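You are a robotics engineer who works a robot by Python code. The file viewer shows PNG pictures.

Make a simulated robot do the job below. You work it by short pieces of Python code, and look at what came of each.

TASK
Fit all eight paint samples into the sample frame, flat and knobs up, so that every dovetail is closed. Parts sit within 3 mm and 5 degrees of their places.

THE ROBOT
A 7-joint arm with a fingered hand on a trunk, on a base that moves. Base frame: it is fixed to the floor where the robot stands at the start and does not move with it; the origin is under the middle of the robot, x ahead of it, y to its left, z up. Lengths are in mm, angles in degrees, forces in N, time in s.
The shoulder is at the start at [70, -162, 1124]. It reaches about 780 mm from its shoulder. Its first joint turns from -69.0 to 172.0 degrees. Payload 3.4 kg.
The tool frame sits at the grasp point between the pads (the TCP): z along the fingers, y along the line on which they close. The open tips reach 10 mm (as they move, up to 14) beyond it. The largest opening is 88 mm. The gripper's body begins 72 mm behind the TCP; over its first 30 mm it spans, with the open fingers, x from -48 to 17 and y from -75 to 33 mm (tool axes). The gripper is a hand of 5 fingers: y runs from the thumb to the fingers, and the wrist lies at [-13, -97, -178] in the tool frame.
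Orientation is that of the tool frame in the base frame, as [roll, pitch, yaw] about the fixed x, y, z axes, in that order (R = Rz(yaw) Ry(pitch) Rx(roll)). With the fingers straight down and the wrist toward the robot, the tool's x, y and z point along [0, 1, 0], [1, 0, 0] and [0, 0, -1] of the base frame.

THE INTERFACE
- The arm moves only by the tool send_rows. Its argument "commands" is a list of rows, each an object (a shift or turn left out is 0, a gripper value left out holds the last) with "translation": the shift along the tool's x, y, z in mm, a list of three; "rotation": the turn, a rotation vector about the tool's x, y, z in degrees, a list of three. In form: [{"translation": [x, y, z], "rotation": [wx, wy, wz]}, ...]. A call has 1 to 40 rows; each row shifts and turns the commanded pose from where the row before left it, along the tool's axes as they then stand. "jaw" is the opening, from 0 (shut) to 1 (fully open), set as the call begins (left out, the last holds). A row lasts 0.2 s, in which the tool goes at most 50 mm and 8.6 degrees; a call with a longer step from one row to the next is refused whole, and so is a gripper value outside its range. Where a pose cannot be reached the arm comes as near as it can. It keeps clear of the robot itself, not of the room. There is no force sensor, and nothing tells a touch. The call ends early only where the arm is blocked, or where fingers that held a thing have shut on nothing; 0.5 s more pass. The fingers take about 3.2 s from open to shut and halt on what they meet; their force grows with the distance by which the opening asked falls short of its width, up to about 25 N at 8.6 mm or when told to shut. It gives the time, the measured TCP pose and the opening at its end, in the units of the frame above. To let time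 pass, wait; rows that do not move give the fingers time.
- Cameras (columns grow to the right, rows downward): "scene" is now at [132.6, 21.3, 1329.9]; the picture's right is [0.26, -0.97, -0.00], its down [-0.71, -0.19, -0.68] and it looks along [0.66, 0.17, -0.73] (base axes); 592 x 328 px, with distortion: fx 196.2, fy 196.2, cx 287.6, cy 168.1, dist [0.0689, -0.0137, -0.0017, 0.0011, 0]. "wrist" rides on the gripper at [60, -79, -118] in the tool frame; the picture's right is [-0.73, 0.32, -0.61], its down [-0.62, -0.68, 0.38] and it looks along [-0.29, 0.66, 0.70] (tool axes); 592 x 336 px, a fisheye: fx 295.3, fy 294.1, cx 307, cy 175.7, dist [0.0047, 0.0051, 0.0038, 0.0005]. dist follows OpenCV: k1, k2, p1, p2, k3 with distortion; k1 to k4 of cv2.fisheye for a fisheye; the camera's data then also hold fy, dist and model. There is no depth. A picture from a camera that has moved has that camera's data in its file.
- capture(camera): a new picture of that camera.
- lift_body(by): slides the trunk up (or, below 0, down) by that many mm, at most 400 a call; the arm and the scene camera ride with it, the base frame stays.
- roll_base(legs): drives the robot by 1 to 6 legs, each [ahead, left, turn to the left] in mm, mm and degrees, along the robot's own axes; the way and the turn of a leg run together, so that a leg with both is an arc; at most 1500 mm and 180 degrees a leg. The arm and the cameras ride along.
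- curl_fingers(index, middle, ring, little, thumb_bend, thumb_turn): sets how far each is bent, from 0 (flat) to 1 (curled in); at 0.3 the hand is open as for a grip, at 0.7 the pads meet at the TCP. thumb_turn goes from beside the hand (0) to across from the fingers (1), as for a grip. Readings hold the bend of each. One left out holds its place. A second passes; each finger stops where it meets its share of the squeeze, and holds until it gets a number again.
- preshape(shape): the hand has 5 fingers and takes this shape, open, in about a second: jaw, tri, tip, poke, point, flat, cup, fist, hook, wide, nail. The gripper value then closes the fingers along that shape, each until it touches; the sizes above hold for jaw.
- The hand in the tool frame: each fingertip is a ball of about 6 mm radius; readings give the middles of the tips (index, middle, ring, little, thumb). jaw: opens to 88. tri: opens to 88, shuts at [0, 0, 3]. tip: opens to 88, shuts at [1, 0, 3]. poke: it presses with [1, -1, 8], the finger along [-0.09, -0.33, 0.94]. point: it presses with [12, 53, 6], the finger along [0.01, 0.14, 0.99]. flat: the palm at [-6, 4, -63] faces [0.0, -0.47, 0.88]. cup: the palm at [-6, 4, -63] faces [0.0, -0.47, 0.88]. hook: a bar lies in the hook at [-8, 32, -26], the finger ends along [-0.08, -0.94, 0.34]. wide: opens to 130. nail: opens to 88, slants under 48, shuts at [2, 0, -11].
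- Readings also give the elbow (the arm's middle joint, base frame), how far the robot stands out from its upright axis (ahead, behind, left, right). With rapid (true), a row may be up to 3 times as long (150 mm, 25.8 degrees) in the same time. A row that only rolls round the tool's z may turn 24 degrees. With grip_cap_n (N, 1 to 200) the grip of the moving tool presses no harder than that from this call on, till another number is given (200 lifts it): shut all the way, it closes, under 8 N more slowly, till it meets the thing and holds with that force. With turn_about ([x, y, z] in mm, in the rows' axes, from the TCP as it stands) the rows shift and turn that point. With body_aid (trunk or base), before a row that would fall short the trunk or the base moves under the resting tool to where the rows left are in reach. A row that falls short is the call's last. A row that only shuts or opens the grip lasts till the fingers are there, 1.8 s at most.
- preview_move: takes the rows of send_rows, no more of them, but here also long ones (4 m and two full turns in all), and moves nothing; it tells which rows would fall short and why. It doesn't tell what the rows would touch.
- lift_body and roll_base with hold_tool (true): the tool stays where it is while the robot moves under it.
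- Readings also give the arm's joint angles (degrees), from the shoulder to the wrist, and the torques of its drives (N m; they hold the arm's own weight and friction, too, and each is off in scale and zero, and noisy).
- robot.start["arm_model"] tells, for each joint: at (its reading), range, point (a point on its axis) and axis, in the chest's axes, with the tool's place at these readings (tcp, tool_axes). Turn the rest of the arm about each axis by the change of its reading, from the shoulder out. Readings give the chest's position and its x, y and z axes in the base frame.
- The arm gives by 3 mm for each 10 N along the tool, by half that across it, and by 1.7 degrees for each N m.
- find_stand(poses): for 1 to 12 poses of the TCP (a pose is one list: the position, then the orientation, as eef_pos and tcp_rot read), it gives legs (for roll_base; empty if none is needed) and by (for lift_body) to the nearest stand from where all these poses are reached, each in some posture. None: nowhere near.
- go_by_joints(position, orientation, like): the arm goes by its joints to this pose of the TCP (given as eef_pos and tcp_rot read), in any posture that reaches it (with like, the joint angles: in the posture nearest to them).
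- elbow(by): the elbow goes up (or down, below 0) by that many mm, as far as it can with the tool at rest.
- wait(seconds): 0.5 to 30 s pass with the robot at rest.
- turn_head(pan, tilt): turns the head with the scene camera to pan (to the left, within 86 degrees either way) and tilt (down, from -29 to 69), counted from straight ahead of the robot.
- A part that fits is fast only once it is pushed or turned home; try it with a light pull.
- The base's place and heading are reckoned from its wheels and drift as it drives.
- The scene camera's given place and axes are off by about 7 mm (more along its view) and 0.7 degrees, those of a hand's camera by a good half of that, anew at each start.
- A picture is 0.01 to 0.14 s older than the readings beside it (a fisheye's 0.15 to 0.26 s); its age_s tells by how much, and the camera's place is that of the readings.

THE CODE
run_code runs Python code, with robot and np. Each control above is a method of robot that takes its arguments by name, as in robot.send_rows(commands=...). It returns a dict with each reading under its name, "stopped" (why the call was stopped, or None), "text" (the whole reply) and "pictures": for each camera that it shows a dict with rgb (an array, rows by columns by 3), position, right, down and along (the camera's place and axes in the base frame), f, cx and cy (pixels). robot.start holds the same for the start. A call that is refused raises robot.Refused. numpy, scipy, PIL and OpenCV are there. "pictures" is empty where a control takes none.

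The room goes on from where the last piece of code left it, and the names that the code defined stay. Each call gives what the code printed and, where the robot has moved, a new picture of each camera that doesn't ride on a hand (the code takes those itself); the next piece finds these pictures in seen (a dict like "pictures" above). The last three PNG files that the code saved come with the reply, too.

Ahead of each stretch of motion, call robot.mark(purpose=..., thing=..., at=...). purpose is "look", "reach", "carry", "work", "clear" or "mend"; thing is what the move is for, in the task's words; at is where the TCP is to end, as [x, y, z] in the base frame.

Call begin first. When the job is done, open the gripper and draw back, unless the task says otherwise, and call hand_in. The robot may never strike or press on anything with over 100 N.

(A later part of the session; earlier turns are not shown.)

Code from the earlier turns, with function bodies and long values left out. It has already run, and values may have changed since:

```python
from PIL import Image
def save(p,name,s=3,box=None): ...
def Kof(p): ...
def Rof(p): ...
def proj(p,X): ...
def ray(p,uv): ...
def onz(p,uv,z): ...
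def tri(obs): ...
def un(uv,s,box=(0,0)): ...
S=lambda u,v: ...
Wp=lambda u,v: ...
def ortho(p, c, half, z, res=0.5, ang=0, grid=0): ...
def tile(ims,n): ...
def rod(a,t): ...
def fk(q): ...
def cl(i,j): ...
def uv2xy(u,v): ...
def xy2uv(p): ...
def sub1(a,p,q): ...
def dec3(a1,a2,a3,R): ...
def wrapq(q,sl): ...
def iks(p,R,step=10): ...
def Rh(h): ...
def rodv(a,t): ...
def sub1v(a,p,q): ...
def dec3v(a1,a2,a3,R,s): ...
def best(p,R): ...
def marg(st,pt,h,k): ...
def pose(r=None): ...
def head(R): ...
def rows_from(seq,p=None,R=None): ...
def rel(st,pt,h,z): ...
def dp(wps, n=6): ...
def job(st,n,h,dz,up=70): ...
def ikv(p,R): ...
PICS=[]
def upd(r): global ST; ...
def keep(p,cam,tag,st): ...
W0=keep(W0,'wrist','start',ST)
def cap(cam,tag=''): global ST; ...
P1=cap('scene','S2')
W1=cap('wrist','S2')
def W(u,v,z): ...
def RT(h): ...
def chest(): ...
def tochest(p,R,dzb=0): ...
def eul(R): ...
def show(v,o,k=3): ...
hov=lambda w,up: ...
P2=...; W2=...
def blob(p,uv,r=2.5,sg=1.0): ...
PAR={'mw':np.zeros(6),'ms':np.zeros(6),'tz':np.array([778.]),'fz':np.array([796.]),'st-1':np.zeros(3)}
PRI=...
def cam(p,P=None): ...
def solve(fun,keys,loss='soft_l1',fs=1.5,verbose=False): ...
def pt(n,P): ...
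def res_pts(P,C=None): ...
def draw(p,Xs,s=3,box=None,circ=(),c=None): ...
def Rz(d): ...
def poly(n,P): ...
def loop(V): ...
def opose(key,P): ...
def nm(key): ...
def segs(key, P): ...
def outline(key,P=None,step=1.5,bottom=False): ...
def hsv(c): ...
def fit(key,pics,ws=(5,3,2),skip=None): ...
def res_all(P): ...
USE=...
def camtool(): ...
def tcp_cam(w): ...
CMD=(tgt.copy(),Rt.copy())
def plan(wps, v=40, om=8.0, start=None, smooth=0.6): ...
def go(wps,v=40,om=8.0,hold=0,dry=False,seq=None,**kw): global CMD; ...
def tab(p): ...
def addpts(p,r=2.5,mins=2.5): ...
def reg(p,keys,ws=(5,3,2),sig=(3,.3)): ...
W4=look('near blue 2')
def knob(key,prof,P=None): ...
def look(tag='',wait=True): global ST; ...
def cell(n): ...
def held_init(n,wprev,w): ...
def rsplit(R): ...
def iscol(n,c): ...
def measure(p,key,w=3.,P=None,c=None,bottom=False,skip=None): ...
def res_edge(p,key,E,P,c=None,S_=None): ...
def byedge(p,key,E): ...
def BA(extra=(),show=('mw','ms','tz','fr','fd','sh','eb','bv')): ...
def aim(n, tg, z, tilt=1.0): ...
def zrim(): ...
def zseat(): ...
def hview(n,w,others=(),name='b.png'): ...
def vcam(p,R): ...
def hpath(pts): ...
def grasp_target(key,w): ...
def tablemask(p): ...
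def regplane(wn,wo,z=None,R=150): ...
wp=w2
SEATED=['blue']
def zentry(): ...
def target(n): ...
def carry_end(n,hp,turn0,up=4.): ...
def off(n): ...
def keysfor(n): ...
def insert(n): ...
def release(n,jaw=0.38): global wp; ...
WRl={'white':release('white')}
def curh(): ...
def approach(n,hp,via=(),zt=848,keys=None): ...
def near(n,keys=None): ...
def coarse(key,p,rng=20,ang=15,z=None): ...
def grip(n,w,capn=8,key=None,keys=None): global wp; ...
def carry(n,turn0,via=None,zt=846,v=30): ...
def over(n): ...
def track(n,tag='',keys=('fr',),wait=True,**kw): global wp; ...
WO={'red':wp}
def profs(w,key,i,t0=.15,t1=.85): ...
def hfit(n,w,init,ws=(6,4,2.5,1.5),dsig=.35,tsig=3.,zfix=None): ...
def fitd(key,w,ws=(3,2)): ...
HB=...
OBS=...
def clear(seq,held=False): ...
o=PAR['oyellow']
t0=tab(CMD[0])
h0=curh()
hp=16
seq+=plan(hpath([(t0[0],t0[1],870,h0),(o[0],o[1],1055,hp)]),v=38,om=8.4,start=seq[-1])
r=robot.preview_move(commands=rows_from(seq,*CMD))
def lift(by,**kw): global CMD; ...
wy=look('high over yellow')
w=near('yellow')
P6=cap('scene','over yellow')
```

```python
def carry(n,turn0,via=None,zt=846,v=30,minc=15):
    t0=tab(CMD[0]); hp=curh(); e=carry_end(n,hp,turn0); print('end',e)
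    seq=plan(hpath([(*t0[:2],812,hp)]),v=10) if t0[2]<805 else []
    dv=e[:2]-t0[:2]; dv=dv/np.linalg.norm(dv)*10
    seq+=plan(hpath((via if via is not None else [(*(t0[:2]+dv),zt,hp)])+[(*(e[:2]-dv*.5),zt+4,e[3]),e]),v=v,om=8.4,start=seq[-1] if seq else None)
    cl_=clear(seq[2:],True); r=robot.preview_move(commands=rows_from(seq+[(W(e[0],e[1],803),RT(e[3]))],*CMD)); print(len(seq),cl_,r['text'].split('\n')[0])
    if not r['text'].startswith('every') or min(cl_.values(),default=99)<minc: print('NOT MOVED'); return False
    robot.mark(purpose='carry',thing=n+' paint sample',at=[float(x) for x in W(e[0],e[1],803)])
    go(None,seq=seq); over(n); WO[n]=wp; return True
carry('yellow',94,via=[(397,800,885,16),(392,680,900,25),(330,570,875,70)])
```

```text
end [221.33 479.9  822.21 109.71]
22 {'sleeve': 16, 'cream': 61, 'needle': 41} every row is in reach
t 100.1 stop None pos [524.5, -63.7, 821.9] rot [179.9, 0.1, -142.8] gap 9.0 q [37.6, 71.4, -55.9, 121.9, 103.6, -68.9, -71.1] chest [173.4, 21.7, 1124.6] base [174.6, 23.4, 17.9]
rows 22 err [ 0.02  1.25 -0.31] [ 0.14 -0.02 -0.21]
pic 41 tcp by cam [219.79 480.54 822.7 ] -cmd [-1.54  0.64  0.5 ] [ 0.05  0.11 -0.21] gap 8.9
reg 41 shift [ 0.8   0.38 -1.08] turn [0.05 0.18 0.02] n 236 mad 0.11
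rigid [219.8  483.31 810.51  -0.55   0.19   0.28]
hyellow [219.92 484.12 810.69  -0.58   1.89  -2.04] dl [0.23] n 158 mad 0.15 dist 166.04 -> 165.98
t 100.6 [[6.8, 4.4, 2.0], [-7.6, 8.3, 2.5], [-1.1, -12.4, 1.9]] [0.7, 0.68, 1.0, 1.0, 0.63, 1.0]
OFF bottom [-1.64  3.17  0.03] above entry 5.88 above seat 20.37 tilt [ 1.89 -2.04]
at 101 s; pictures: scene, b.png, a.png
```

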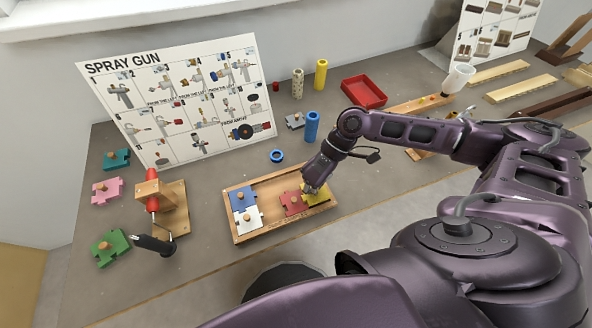

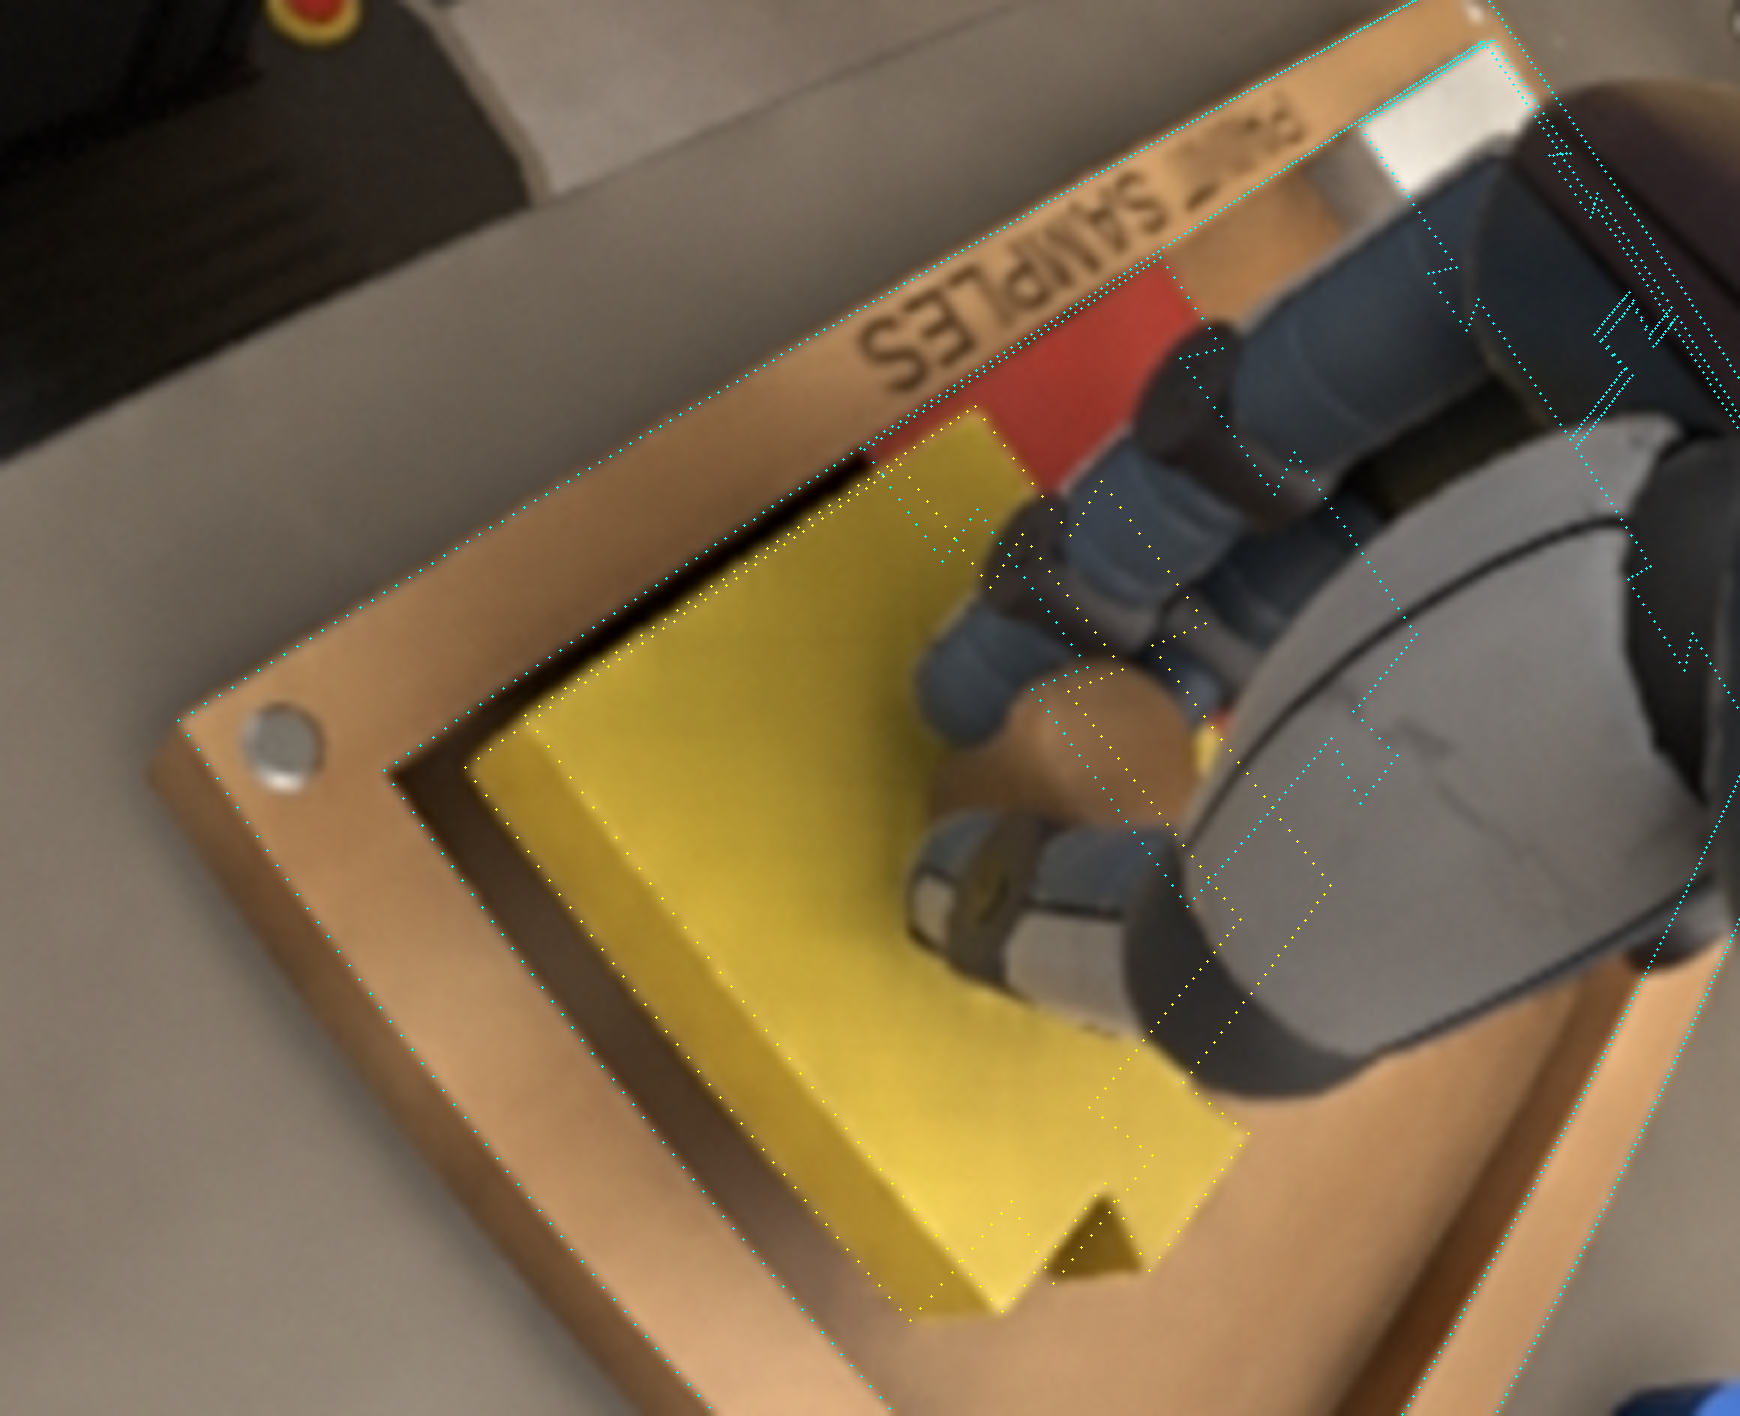

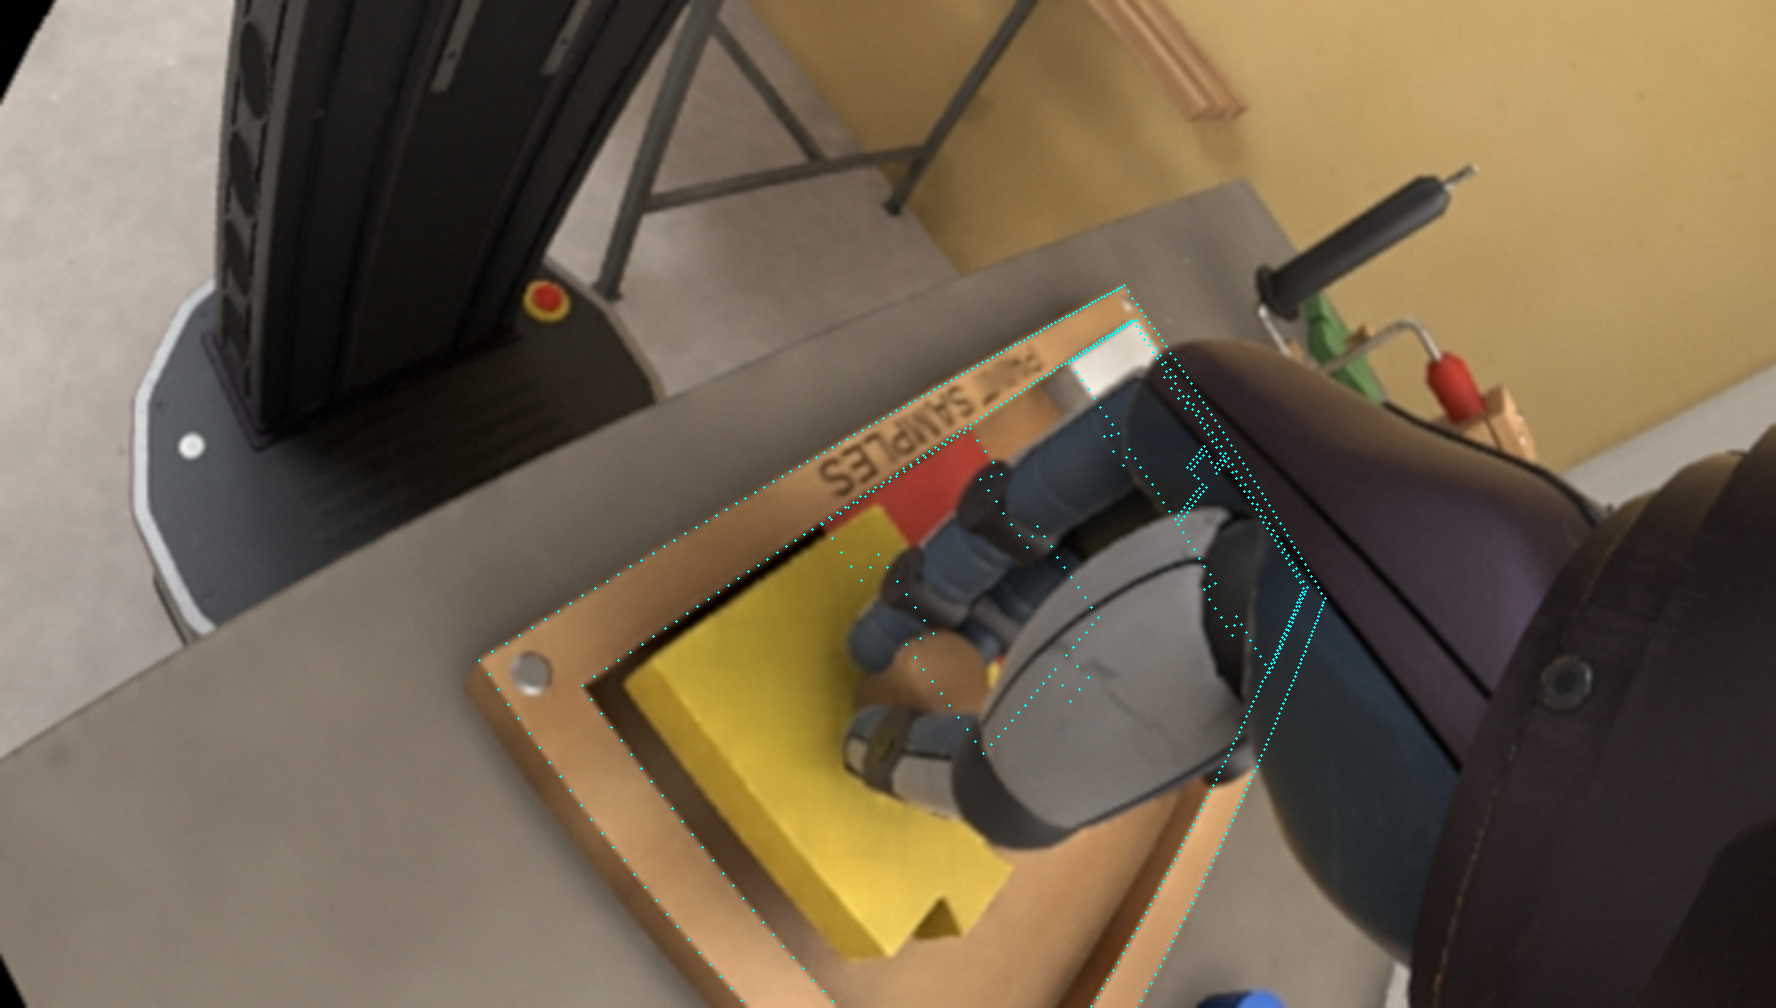

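```python
def align(n,up=1.5,tilt=.9):
    go([aim(n,target(n),zentry()+up,tilt)],v=2.5,om=1.3)
    track(n,n+' aligned',keysfor(n)); hview(n,wp,keysfor(n)[1:]); return off(n)
n='yellow'; e=align(n,2)
```

```text
t 101.9 stop None pos [523.4, -67.3, 817.2] rot [177.5, -1.1, -142.8] gap 8.9 q [36.4, 71.5, -56.0, 119.6, 106.4, -69.0, -74.3] chest [173.4, 21.6, 1124.6] base [174.6, 23.4, 17.9]
rows 4 err [ 0.39  0.77 -1.2 ] [ 0.08  0.21 -0.2 ]
pic 42 tcp by cam [222.58 478.5  816.47] -cmd [-1.28  0.95 -1.93] [-0.2   0.05 -0.22] gap 8.9
reg 42 shift [ 1.22  0.2  -0.8 ] turn [0.09 0.16 0.07] n 247 mad 0.10
rigid [222.79 481.52 804.63  -0.55  -0.01  -0.28]
hyellow [222.87 481.63 804.63  -0.66   0.15  -0.05] dl [0.07] n 161 mad 0.12 dist 165.98 -> 165.96
t 102.4 [[6.8, 4.4, 2.0], [-7.6, 8.3, 2.5], [-1.1, -12.4, 1.9]] [0.7, 0.68, 1.0, 1.0, 0.63, 1.0]
OFF bottom [ 0.79  0.24 -0.05] above entry -0.18 above seat 14.31 tilt [ 0.15 -0.05]
at 102 s; pictures: scene, b.png
```

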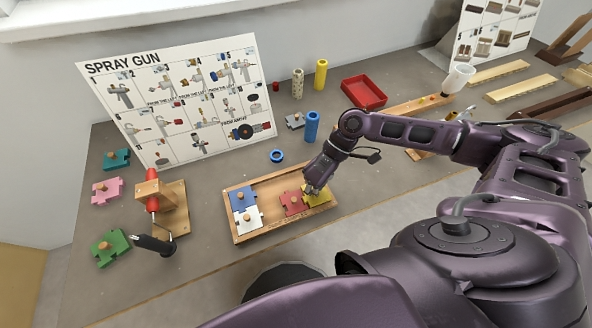

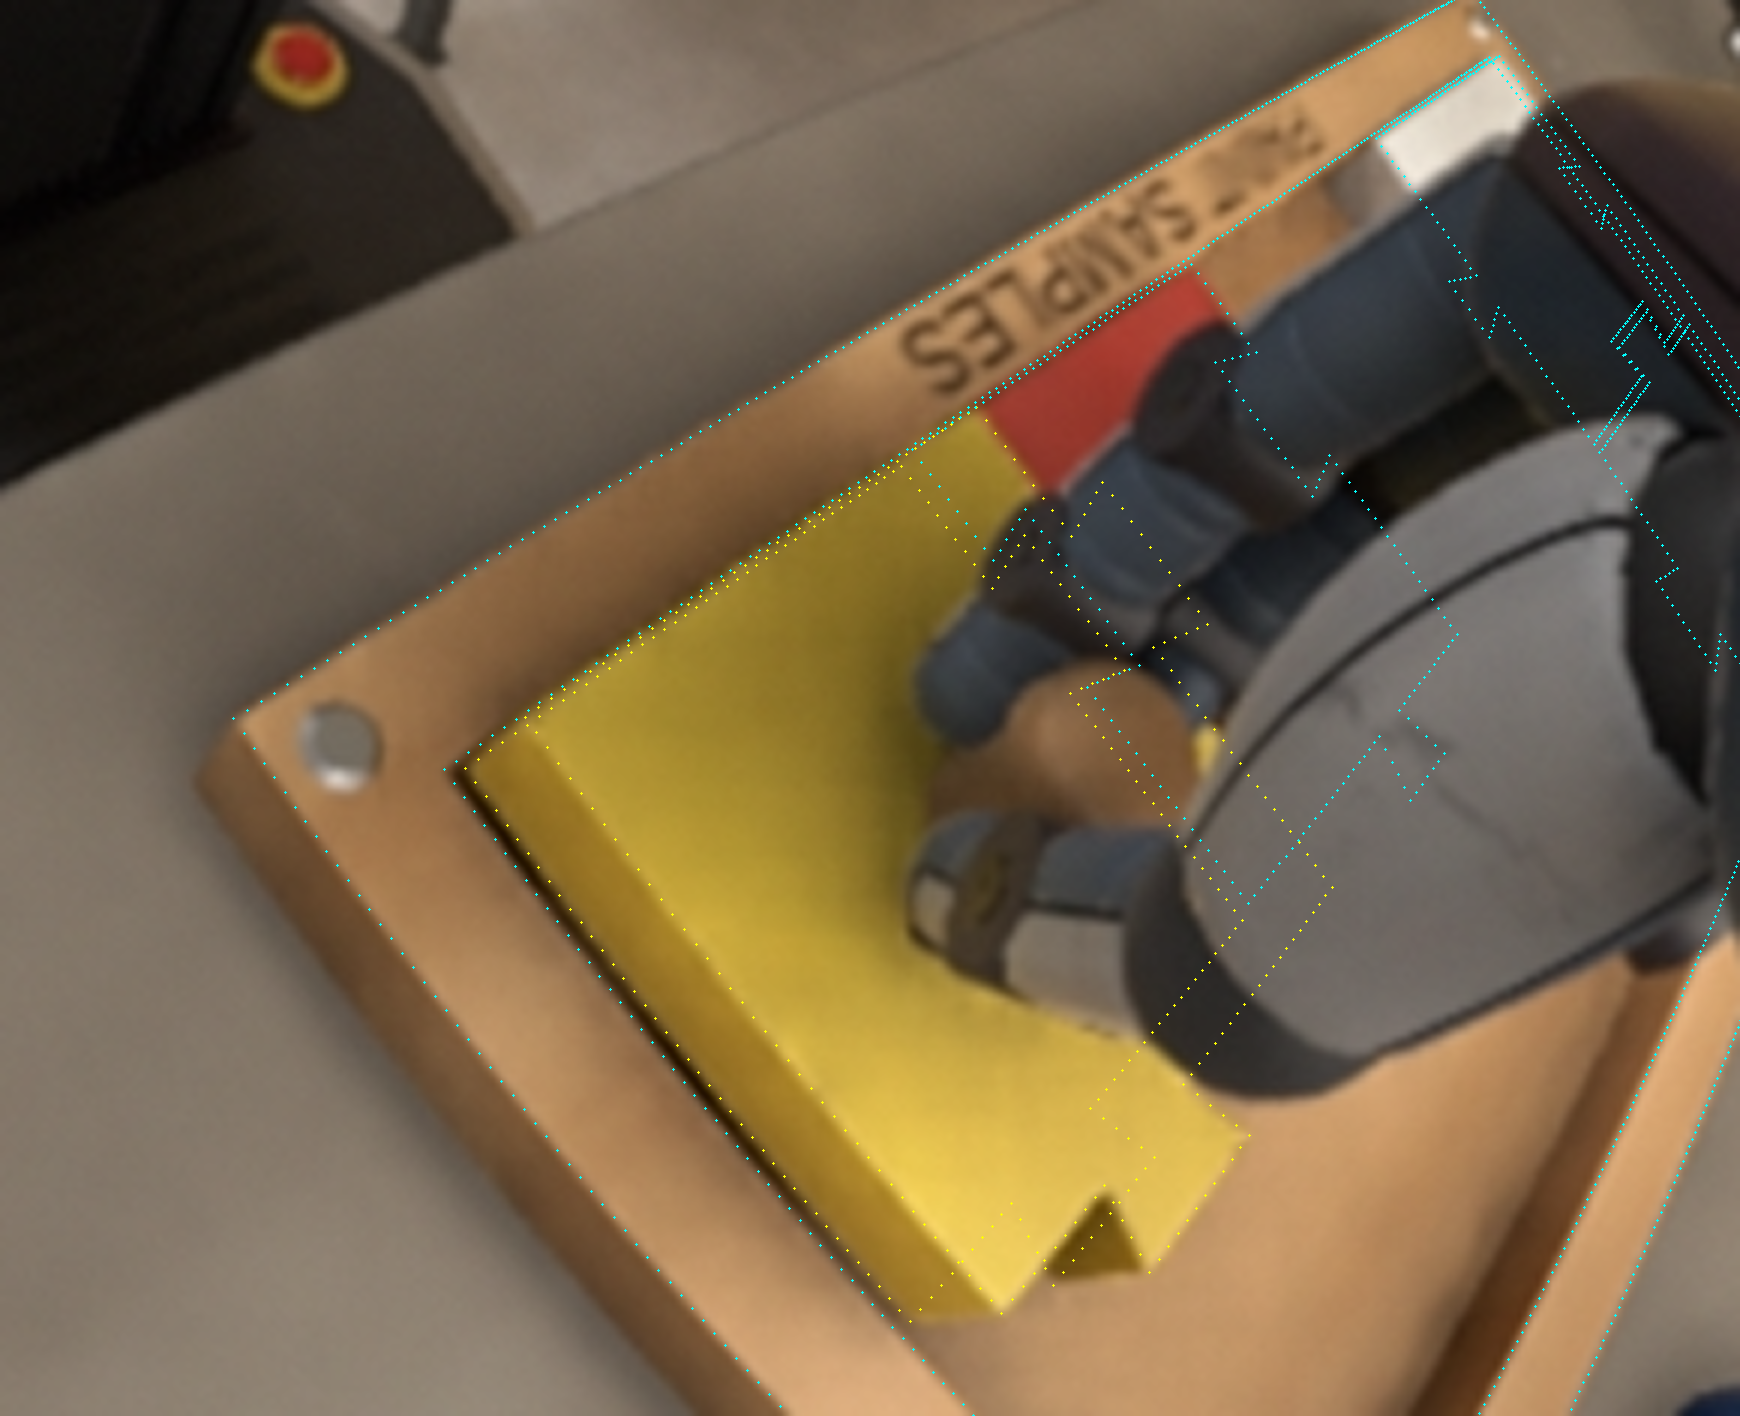

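```python
def insert(n):
    ks=keysfor(n); z=PAR['h'+n][2]
    seq=[aim(n,target(n),z,0)]; seq+=plan([aim(n,target(n),zentry()-6.5,0)],v=2.5,om=1,start=seq[0])
    go(None,seq=seq)
    track(n,n+' entering',ks); off(n); h=PAR['h'+n]
    if np.abs(h[4:]).max()>2.2 or h[2]>zentry()-4.5: print('NOT IN'); hview(n,wp,ks[1:]); return False
    go([aim(n,(target(n)+cell(n))/2,zseat()-.3,0)],v=3,om=1)
    track(n,n+' down',ks); off(n); hview(n,wp,ks[1:]); return True
insert(n)
```

```text
t 103.8 stop None pos [523.9, -66.5, 810.7] rot [177.5, -1.2, -142.8] gap 9.0 q [35.9, 70.8, -56.3, 118.8, 105.8, -68.7, -74.7] chest [173.3, 21.7, 1124.6] base [174.6, 23.4, 17.9]
rows 5 err [ 1.32  0.9  -1.38] [ 0.02  0.29 -0.26]
pic 43 tcp by cam [222.94 479.31 810.44] -cmd [-0.15  1.96 -1.64] [-0.16  0.19 -0.22] gap 9.0
reg 43 shift [-0.37 -0.21 -0.07] turn [ 0.02 -0.01  0.02] n 240 mad 0.15
rigid [222.01 481.99 799.    -0.66   0.12  -0.07]
hyellow [221.96 482.03 799.1   -0.7    0.77   1.29] dl [0.14] n 162 mad 0.12 dist 165.96 -> 165.92
t 104.3 [[6.8, 4.4, 2.0], [-7.7, 8.9, 1.8], [-1.1, -12.4, 1.9]] [0.7, 0.69, 1.0, 1.0, 0.63, 1.0]
OFF bottom [-0.46  0.8  -0.1 ] above entry -5.71 above seat 8.79 tilt [0.77 1.29]
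t 105.6 stop None pos [522.0, -67.3, 802.0] rot [177.6, -1.0, -142.8] gap 9.0 q [35.0, 70.6, -56.7, 118.3, 105.1, -67.9, -75.6] chest [173.4, 21.7, 1124.6] base [174.7, 23.4, 17.9]
rows 5 err [-0.2   0.55 -0.99] [ 0.06  0.07 -0.41]
pic 44 tcp by cam [223.55 478.   802.59] -cmd [ 0.14  1.15 -0.4 ] [-0.23  0.07 -0.41] gap 9.0
reg 44 shift [-0.2  -0.28 -0.21] turn [ 0.06 -0.01  0.08] n 244 mad 0.12
rigid [222.75 480.66 791.12  -0.67   0.73   1.16]
hyellow [223.05 480.83 790.99  -0.08  -0.36   0.05] dl [0.17] n 118 mad 0.09 dist 165.92 -> 165.86
t 106.1 [[6.8, 4.4, 2.0], [-7.7, 8.9, 1.8], [-1.1, -12.4, 1.9]] [0.7, 0.69, 1.0, 1.0, 0.63, 1.0]
OFF bottom [ 0.96 -0.69  0.52] above entry -13.82 above seat 0.68 tilt [-0.36  0.05]
at 106 s; pictures: scene, b.png
```

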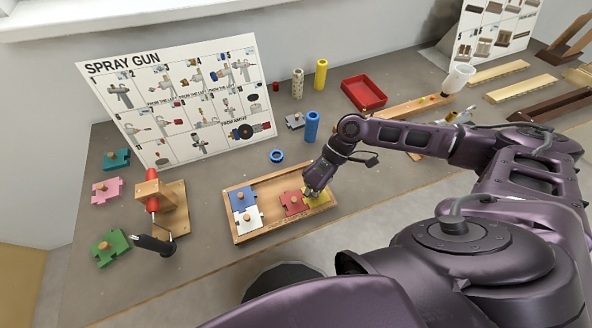

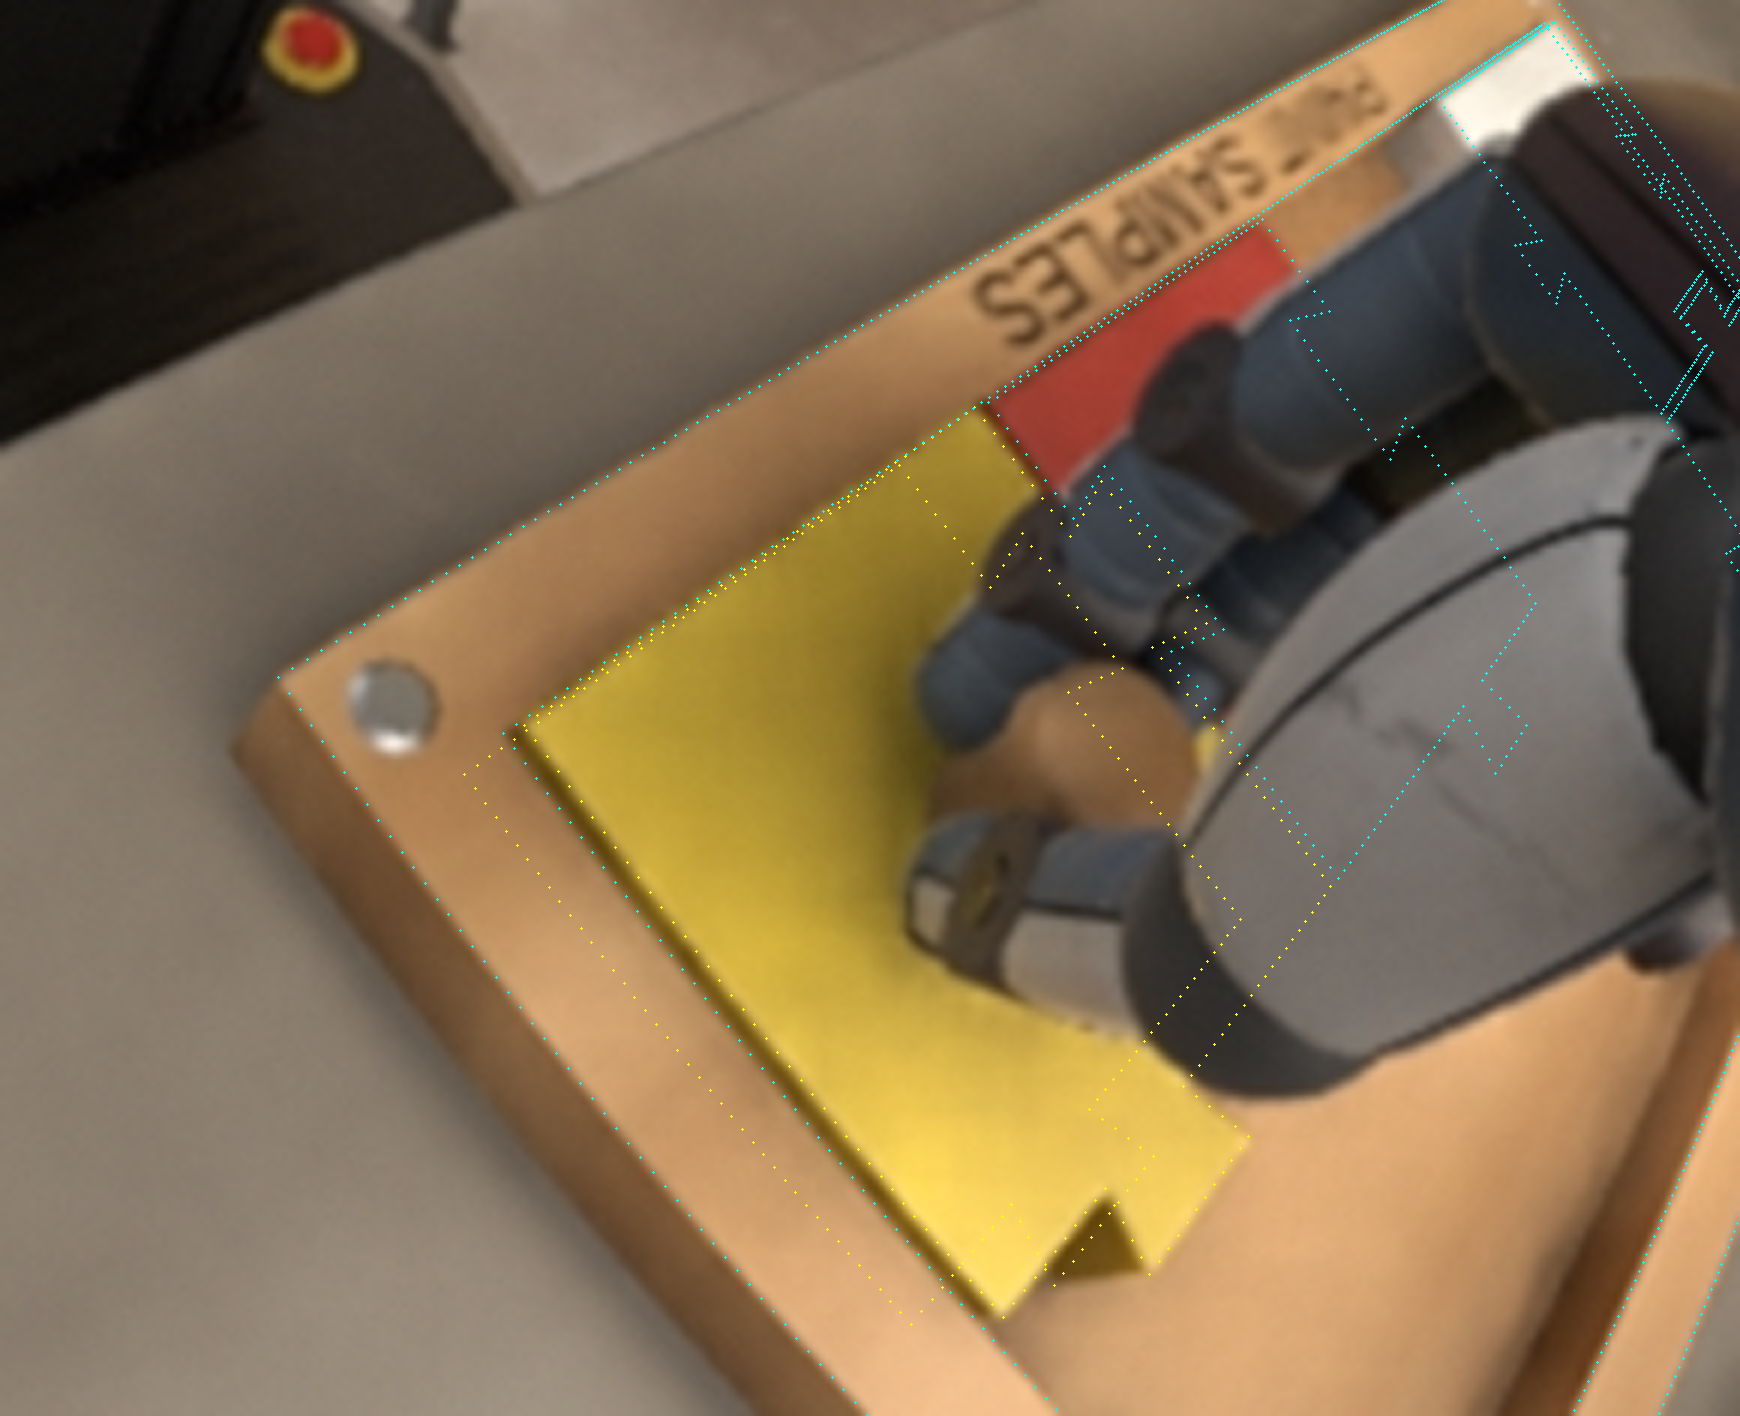

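```python
def release(n,jaw=0.38):
    global wp
    robot.mark(purpose='clear',thing=n+' paint sample',at=[float(x) for x in CMD[0]+[0,0,40]])
    upd(robot.send_rows(commands=[{}],jaw=jaw))
    w=look(n+' released'); reg(w,keysfor(n),(5,3,1.5),(1,.13)); h=PAR['h'+n]; PAR['s'+n]=np.r_[h[:2],h[3]]; fitd('s'+n,w,(4,2))
    hfit(n,w,np.r_[PAR['s'+n][:2],zseat(),PAR['s'+n][2],0,0],(2.5,1.5),dsig=3); print('seat',zseat()); wp=WRl[n]=w
    hview(n,w,keysfor(n)[1:]); SEATED.append(n); return w
release('yellow')
o=PAR['ogrey']; c=cell('grey'); t0=tab(CMD[0]); h0=curh(); hp=-50
pts=[(*t0[:2],850,h0),(265,690,910,-20),(o[0],o[1],910,hp),(o[0],o[1],795,hp),(o[0],o[1],925,hp),(250,680,925,hp+20),(c[0],c[1],860,hp+176),(c[0],c[1],803,hp+176)]
ws=hpath(pts); go(None,seq=ws,dry=True)
print(clear(plan(hpath(pts[:4]),v=15,om=4)),clear(plan([(W(*p[:3]),RT(p[3])) for p in pts[4:]],v=15,om=4,start=(W(*pts[3][:3]),RT(hp))),True))
for dzb in(0,60,100,130): print(dzb,dp([(tochest(W(*p[:3]),np.eye(3),dzb)[0],p[3]) for p in pts])[0])
for p_,a,b,c_ in((WO['red'],(697,380),(1006,352),(1372,297)),(WO['yellow'],(607,296),(893,210),(1246,110))): print('feet',[tab(x).round() for x in onz(cam(p_),[un(a,3),un(b,3)],0)])
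X,e=tri([(cam(WO['red']),un((1310,297),3)),(cam(WO['yellow']),un((1190,118),3))]); print('lath end',tab(X),e)
for p_,px in((WO['red'],(1310,297)),(WO['red'],(1372,297)),(WO['red'],(905,5)),(WO['red'],(1190,110))): d=tab(ray(cam(p_),un(px,3))[0]); c0=tab(cam(p_)['position']); print([(c0+d*(u-c0[0])/d[0]).round() for u in(-600,-900,-1100)])
```

```text
t 107.7 stop None pos [522.7, -67.1, 802.7] rot [177.6, -1.0, -142.8] gap 39.1 q [35.0, 70.7, -56.7, 118.4, 105.1, -67.9, -75.5] chest [173.2, 21.7, 1124.6] base [174.6, 23.4, 17.9]
pic 45 tcp by cam [223.4  478.17 804.77] -cmd [-0.01  1.32  1.77] [-0.04 -0.05 -0.45] gap 35.8
reg 45 shift [ 0.22 -0.49 -1.47] turn [-0.03  0.01  0.07] n 229 mad 0.10
syellow [222.6  480.94  -0.32] off cell [ 0.16 -0.69  0.17] sd [0.04 0.03 0.07] dl [0.15] n 108
hyellow [222.97 480.86 790.81  -0.3   -0.17  -0.13] dl [0.02] n 108 mad 0.07 dist 167.58 -> 166.96
seat 790.3179293818554
10 every row is in reach
fingertips at the last pose, as now bent (base frame): [[548.0, 26.0, 799.0], [558.0, 37.0, 798.0], [588.0, 31.0, 848.0], [594.0, 38.0, 854.0], [593.0, 2.0, 799.0]]
{'sleeve': 22, 'poster': 26} {'sleeve': 19, 'poster': 30}
0 11.184288301649842
60 12.880802704323784
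100 12.832336729173125
130 15.054726093462762
feet [array([-411.,   -4.,    0.]), array([-1107.,    -2.,     0.])]
feet [array([-415.,   -6.,    0.]), array([-1118.,    -5.,     0.])]
lath end [-843.58  271.57  644.65] [array([ 0.31, -0.47]), array([-0.24,  0.48])]
[array([-600.,  319.,  708.]), array([-900.,  262.,  627.]), array([-1100.,   224.,   574.])]
[array([-600.,  350.,  764.]), array([-900.,  304.,  703.]), array([-1100.,   274.,   662.])]
[array([-600., -309.,  471.]), array([-900., -586.,  307.]), array([-1100.,  -770.,   198.])]
[array([-600.,   83.,  704.]), array([-900.,  -57.,  622.]), array([-1100.,  -149.,   567.])]
at 108 s; pictures: scene, b.png
```

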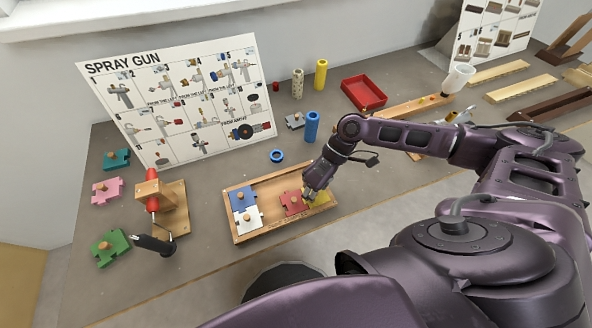

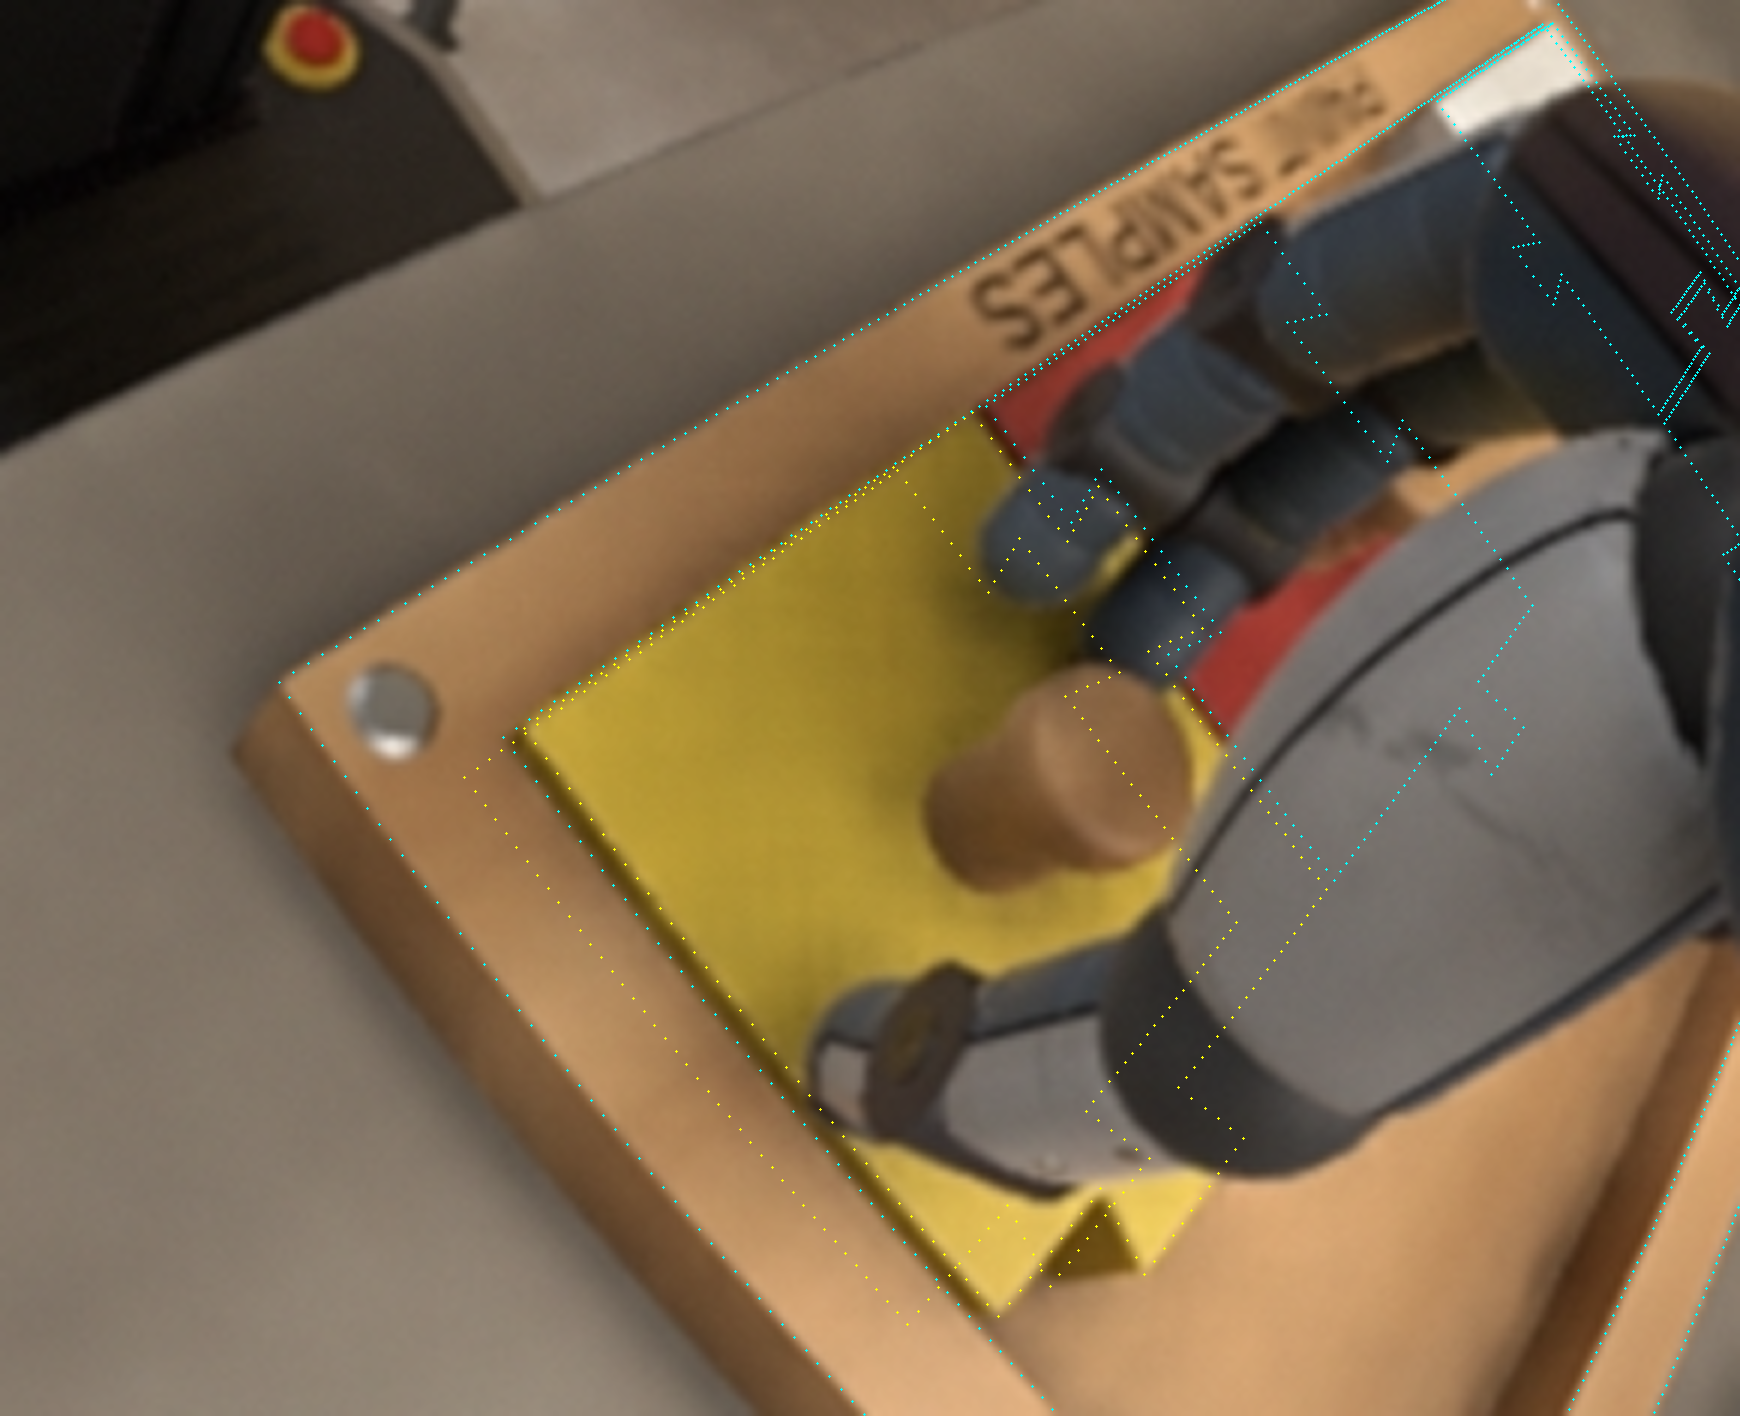

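```python
X,e=tri([(cam(PICS[37]),un((162,796),3)),(cam(PICS[30]),un((1246,303),3)),(cam(W2),un((968,262),3)),(cam(W4),un((1168,68),3))]); print('sleeve',tab(X),np.array(e).round(1))
print('radius',np.linalg.norm(np.diff(onz(cam(PICS[37]),[un((99,795),3),un((226,795),3)],X[2]-3),axis=0))/2)
X2,e=tri([(cam(PICS[37]),un((716,549),3)),(cam(PICS[38]),un((1172,182),3))]); print('cream',tab(X2),np.array(e).round(1))
t=tab(X); OBS['sleeve']=((t[0],t[1],768),(t[0],t[1],t[2]-12),21)
P7=cap('scene')
def hb(p): a,R=p['tcp']; return [(a+R@np.array(c,float),r) for c,r in HB]
Image.fromarray(np.hstack([draw(P7,[],8,(285,95,395,215),hb(P7)),draw(P6,[],8,(295,25,405,145),hb(P6))])).save('a.png')
Image.fromarray(np.hstack([draw(P1,[],5,(0,80,140,260),hb(P1)),draw(P2,[],15,(330,160,400,220),hb(P2))])).save('b.png')
print([(h,clear([(W(o[0],o[1],z),RT(h)) for z in(795,820,850,880,910)])) for h in(-55,-50,-45)])
```

```text
sleeve [305.53 689.93 877.25] [[-0.   0.1]
 [-0.8  0.4]
 [ 0.4 -0.1]
 [ 0.  -0.4]]
radius 20.86465539740483
cream [351.61 909.66 877.47] [[-0.1 -0.1]
 [ 0.1  0.2]]
Traceback (most recent call last):
  File "code57", line 9, in <module>
    Image.fromarray(np.hstack([draw(P1,[],5,(0,80,140,260),hb(P1)),draw(P2,[],15,(330,160,400,220),hb(P2))])).save('b.png')
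                               ~~~~^^^^^^^^^^^^^^^^^^^^^^^^^^^^^^^
  File "code19", line 14, in draw
    for u in f(X+r*(np.cos(t)*e1+np.sin(t)*e2)): cv2.circle(im,tuple(int(round(x)) for x in u),1,(255,0,0),-1)
                                                 ~~~~~~~~~~^^^^^^^^^^^^^^^^^^^^^^^^^^^^^^^^^^^^^^^^^^^^^^^^^^^
cv2.error: OpenCV(4.12.0) :-1: error: (-5:Bad argument) in function 'circle'
> Overload resolution failed:
>  - Can't parse 'center'. Sequence item with index 0 has a wrong type
>  - Can't parse 'center'. Sequence item with index 0 has a wrong type
at 108 s; pictures: a.png
```

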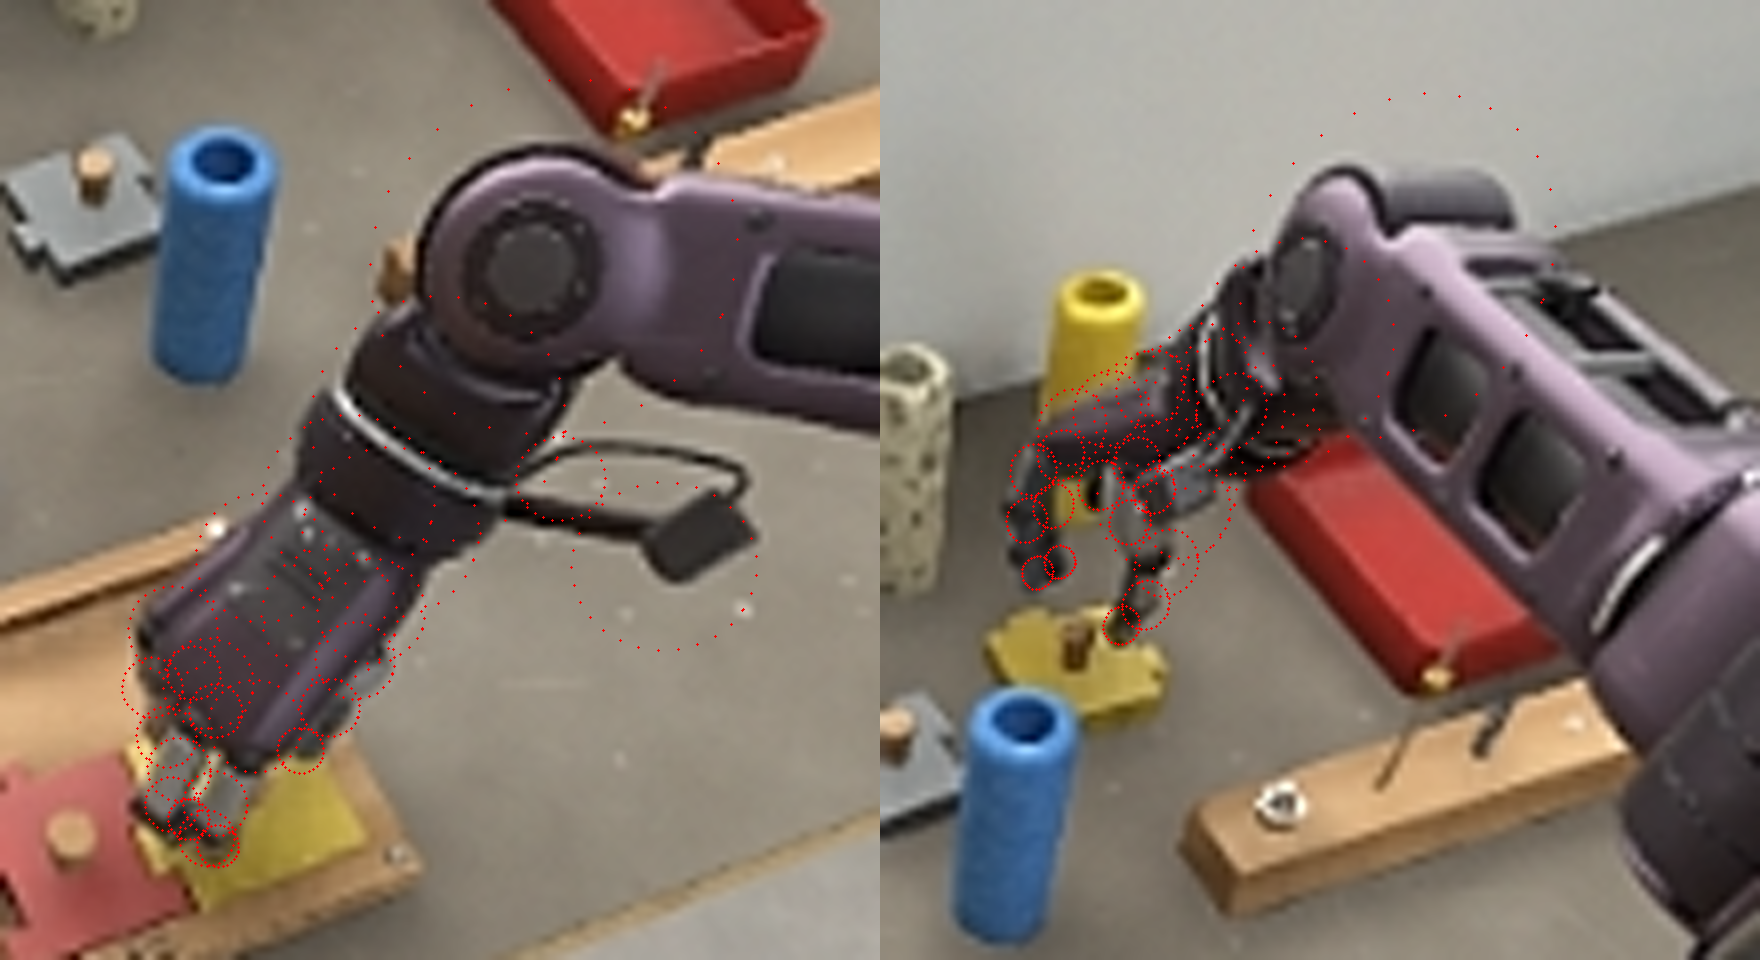

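```python
HB.append(((62,-92,-138),14)); OBS['cream']=((352,910,768),(352,910,865),21)
def approach(n,hp,via=(),zt=848,keys=None,z0=848,minc=12):
    o=PAR['o'+n]; t0=tab(CMD[0]); h0=curh()
    seq=plan([(W(*t0[:2],830),CMD[1])],v=16) if t0[2]<825 else []
    pts=([(*t0[:2],z0,h0)] if seq else [])+list(via)+[(o[0],o[1],zt,hp),(o[0],o[1],824,hp)]
    seq+=plan(hpath(pts),v=32,om=8.4,start=seq[-1] if seq else None)
    cl_=clear(seq); r=robot.preview_move(commands=rows_from(seq+[(W(o[0],o[1],795),RT(hp))],*CMD)); print(len(seq),cl_,r['text'].split('\n')[0])
    if not r['text'].startswith('every') or min(cl_.values(),default=99)<minc: print('NOT MOVED'); return None
    robot.mark(purpose='reach',thing=n+' paint sample',at=[float(x) for x in W(o[0],o[1],795)])
    go(None,seq=seq,jaw=0.42); return near(n,keys)
n='grey'
w=approach('grey',-50,via=[(240,620,915,15)],zt=915)
P8=cap('scene'); save(P8,'b.png',7,(220,40,400,200))
```

```text
27 {'sleeve': 31, 'poster': 41} every row is in reach
t 114.7 stop None pos [832.3, -41.7, 822.0] rot [-179.9, -0.1, 57.5] gap 35.8 q [91.0, 35.8, -118.4, 77.0, 57.3, -68.5, 106.5] chest [174.9, 23.3, 1123.8] base [174.6, 23.4, 17.9]
rows 27 err [-0.01  0.85 -2.  ] [ 0.14  0.03 -0.2 ]
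pic 47 tcp by cam [292.32 780.23 821.69] -cmd [-1.27  0.26 -2.31] [ 0.08  0.18 -0.17] gap 35.8
coarse ogrey [ 3.  -0.5  1. ]
ogrey [294.96 778.97 184.09] sd [0.04 0.04 0.07] n 125 mad px 0.13
moved [ 1.37 -1.    0.06]
at 115 s; pictures: scene, a.png, b.png
```

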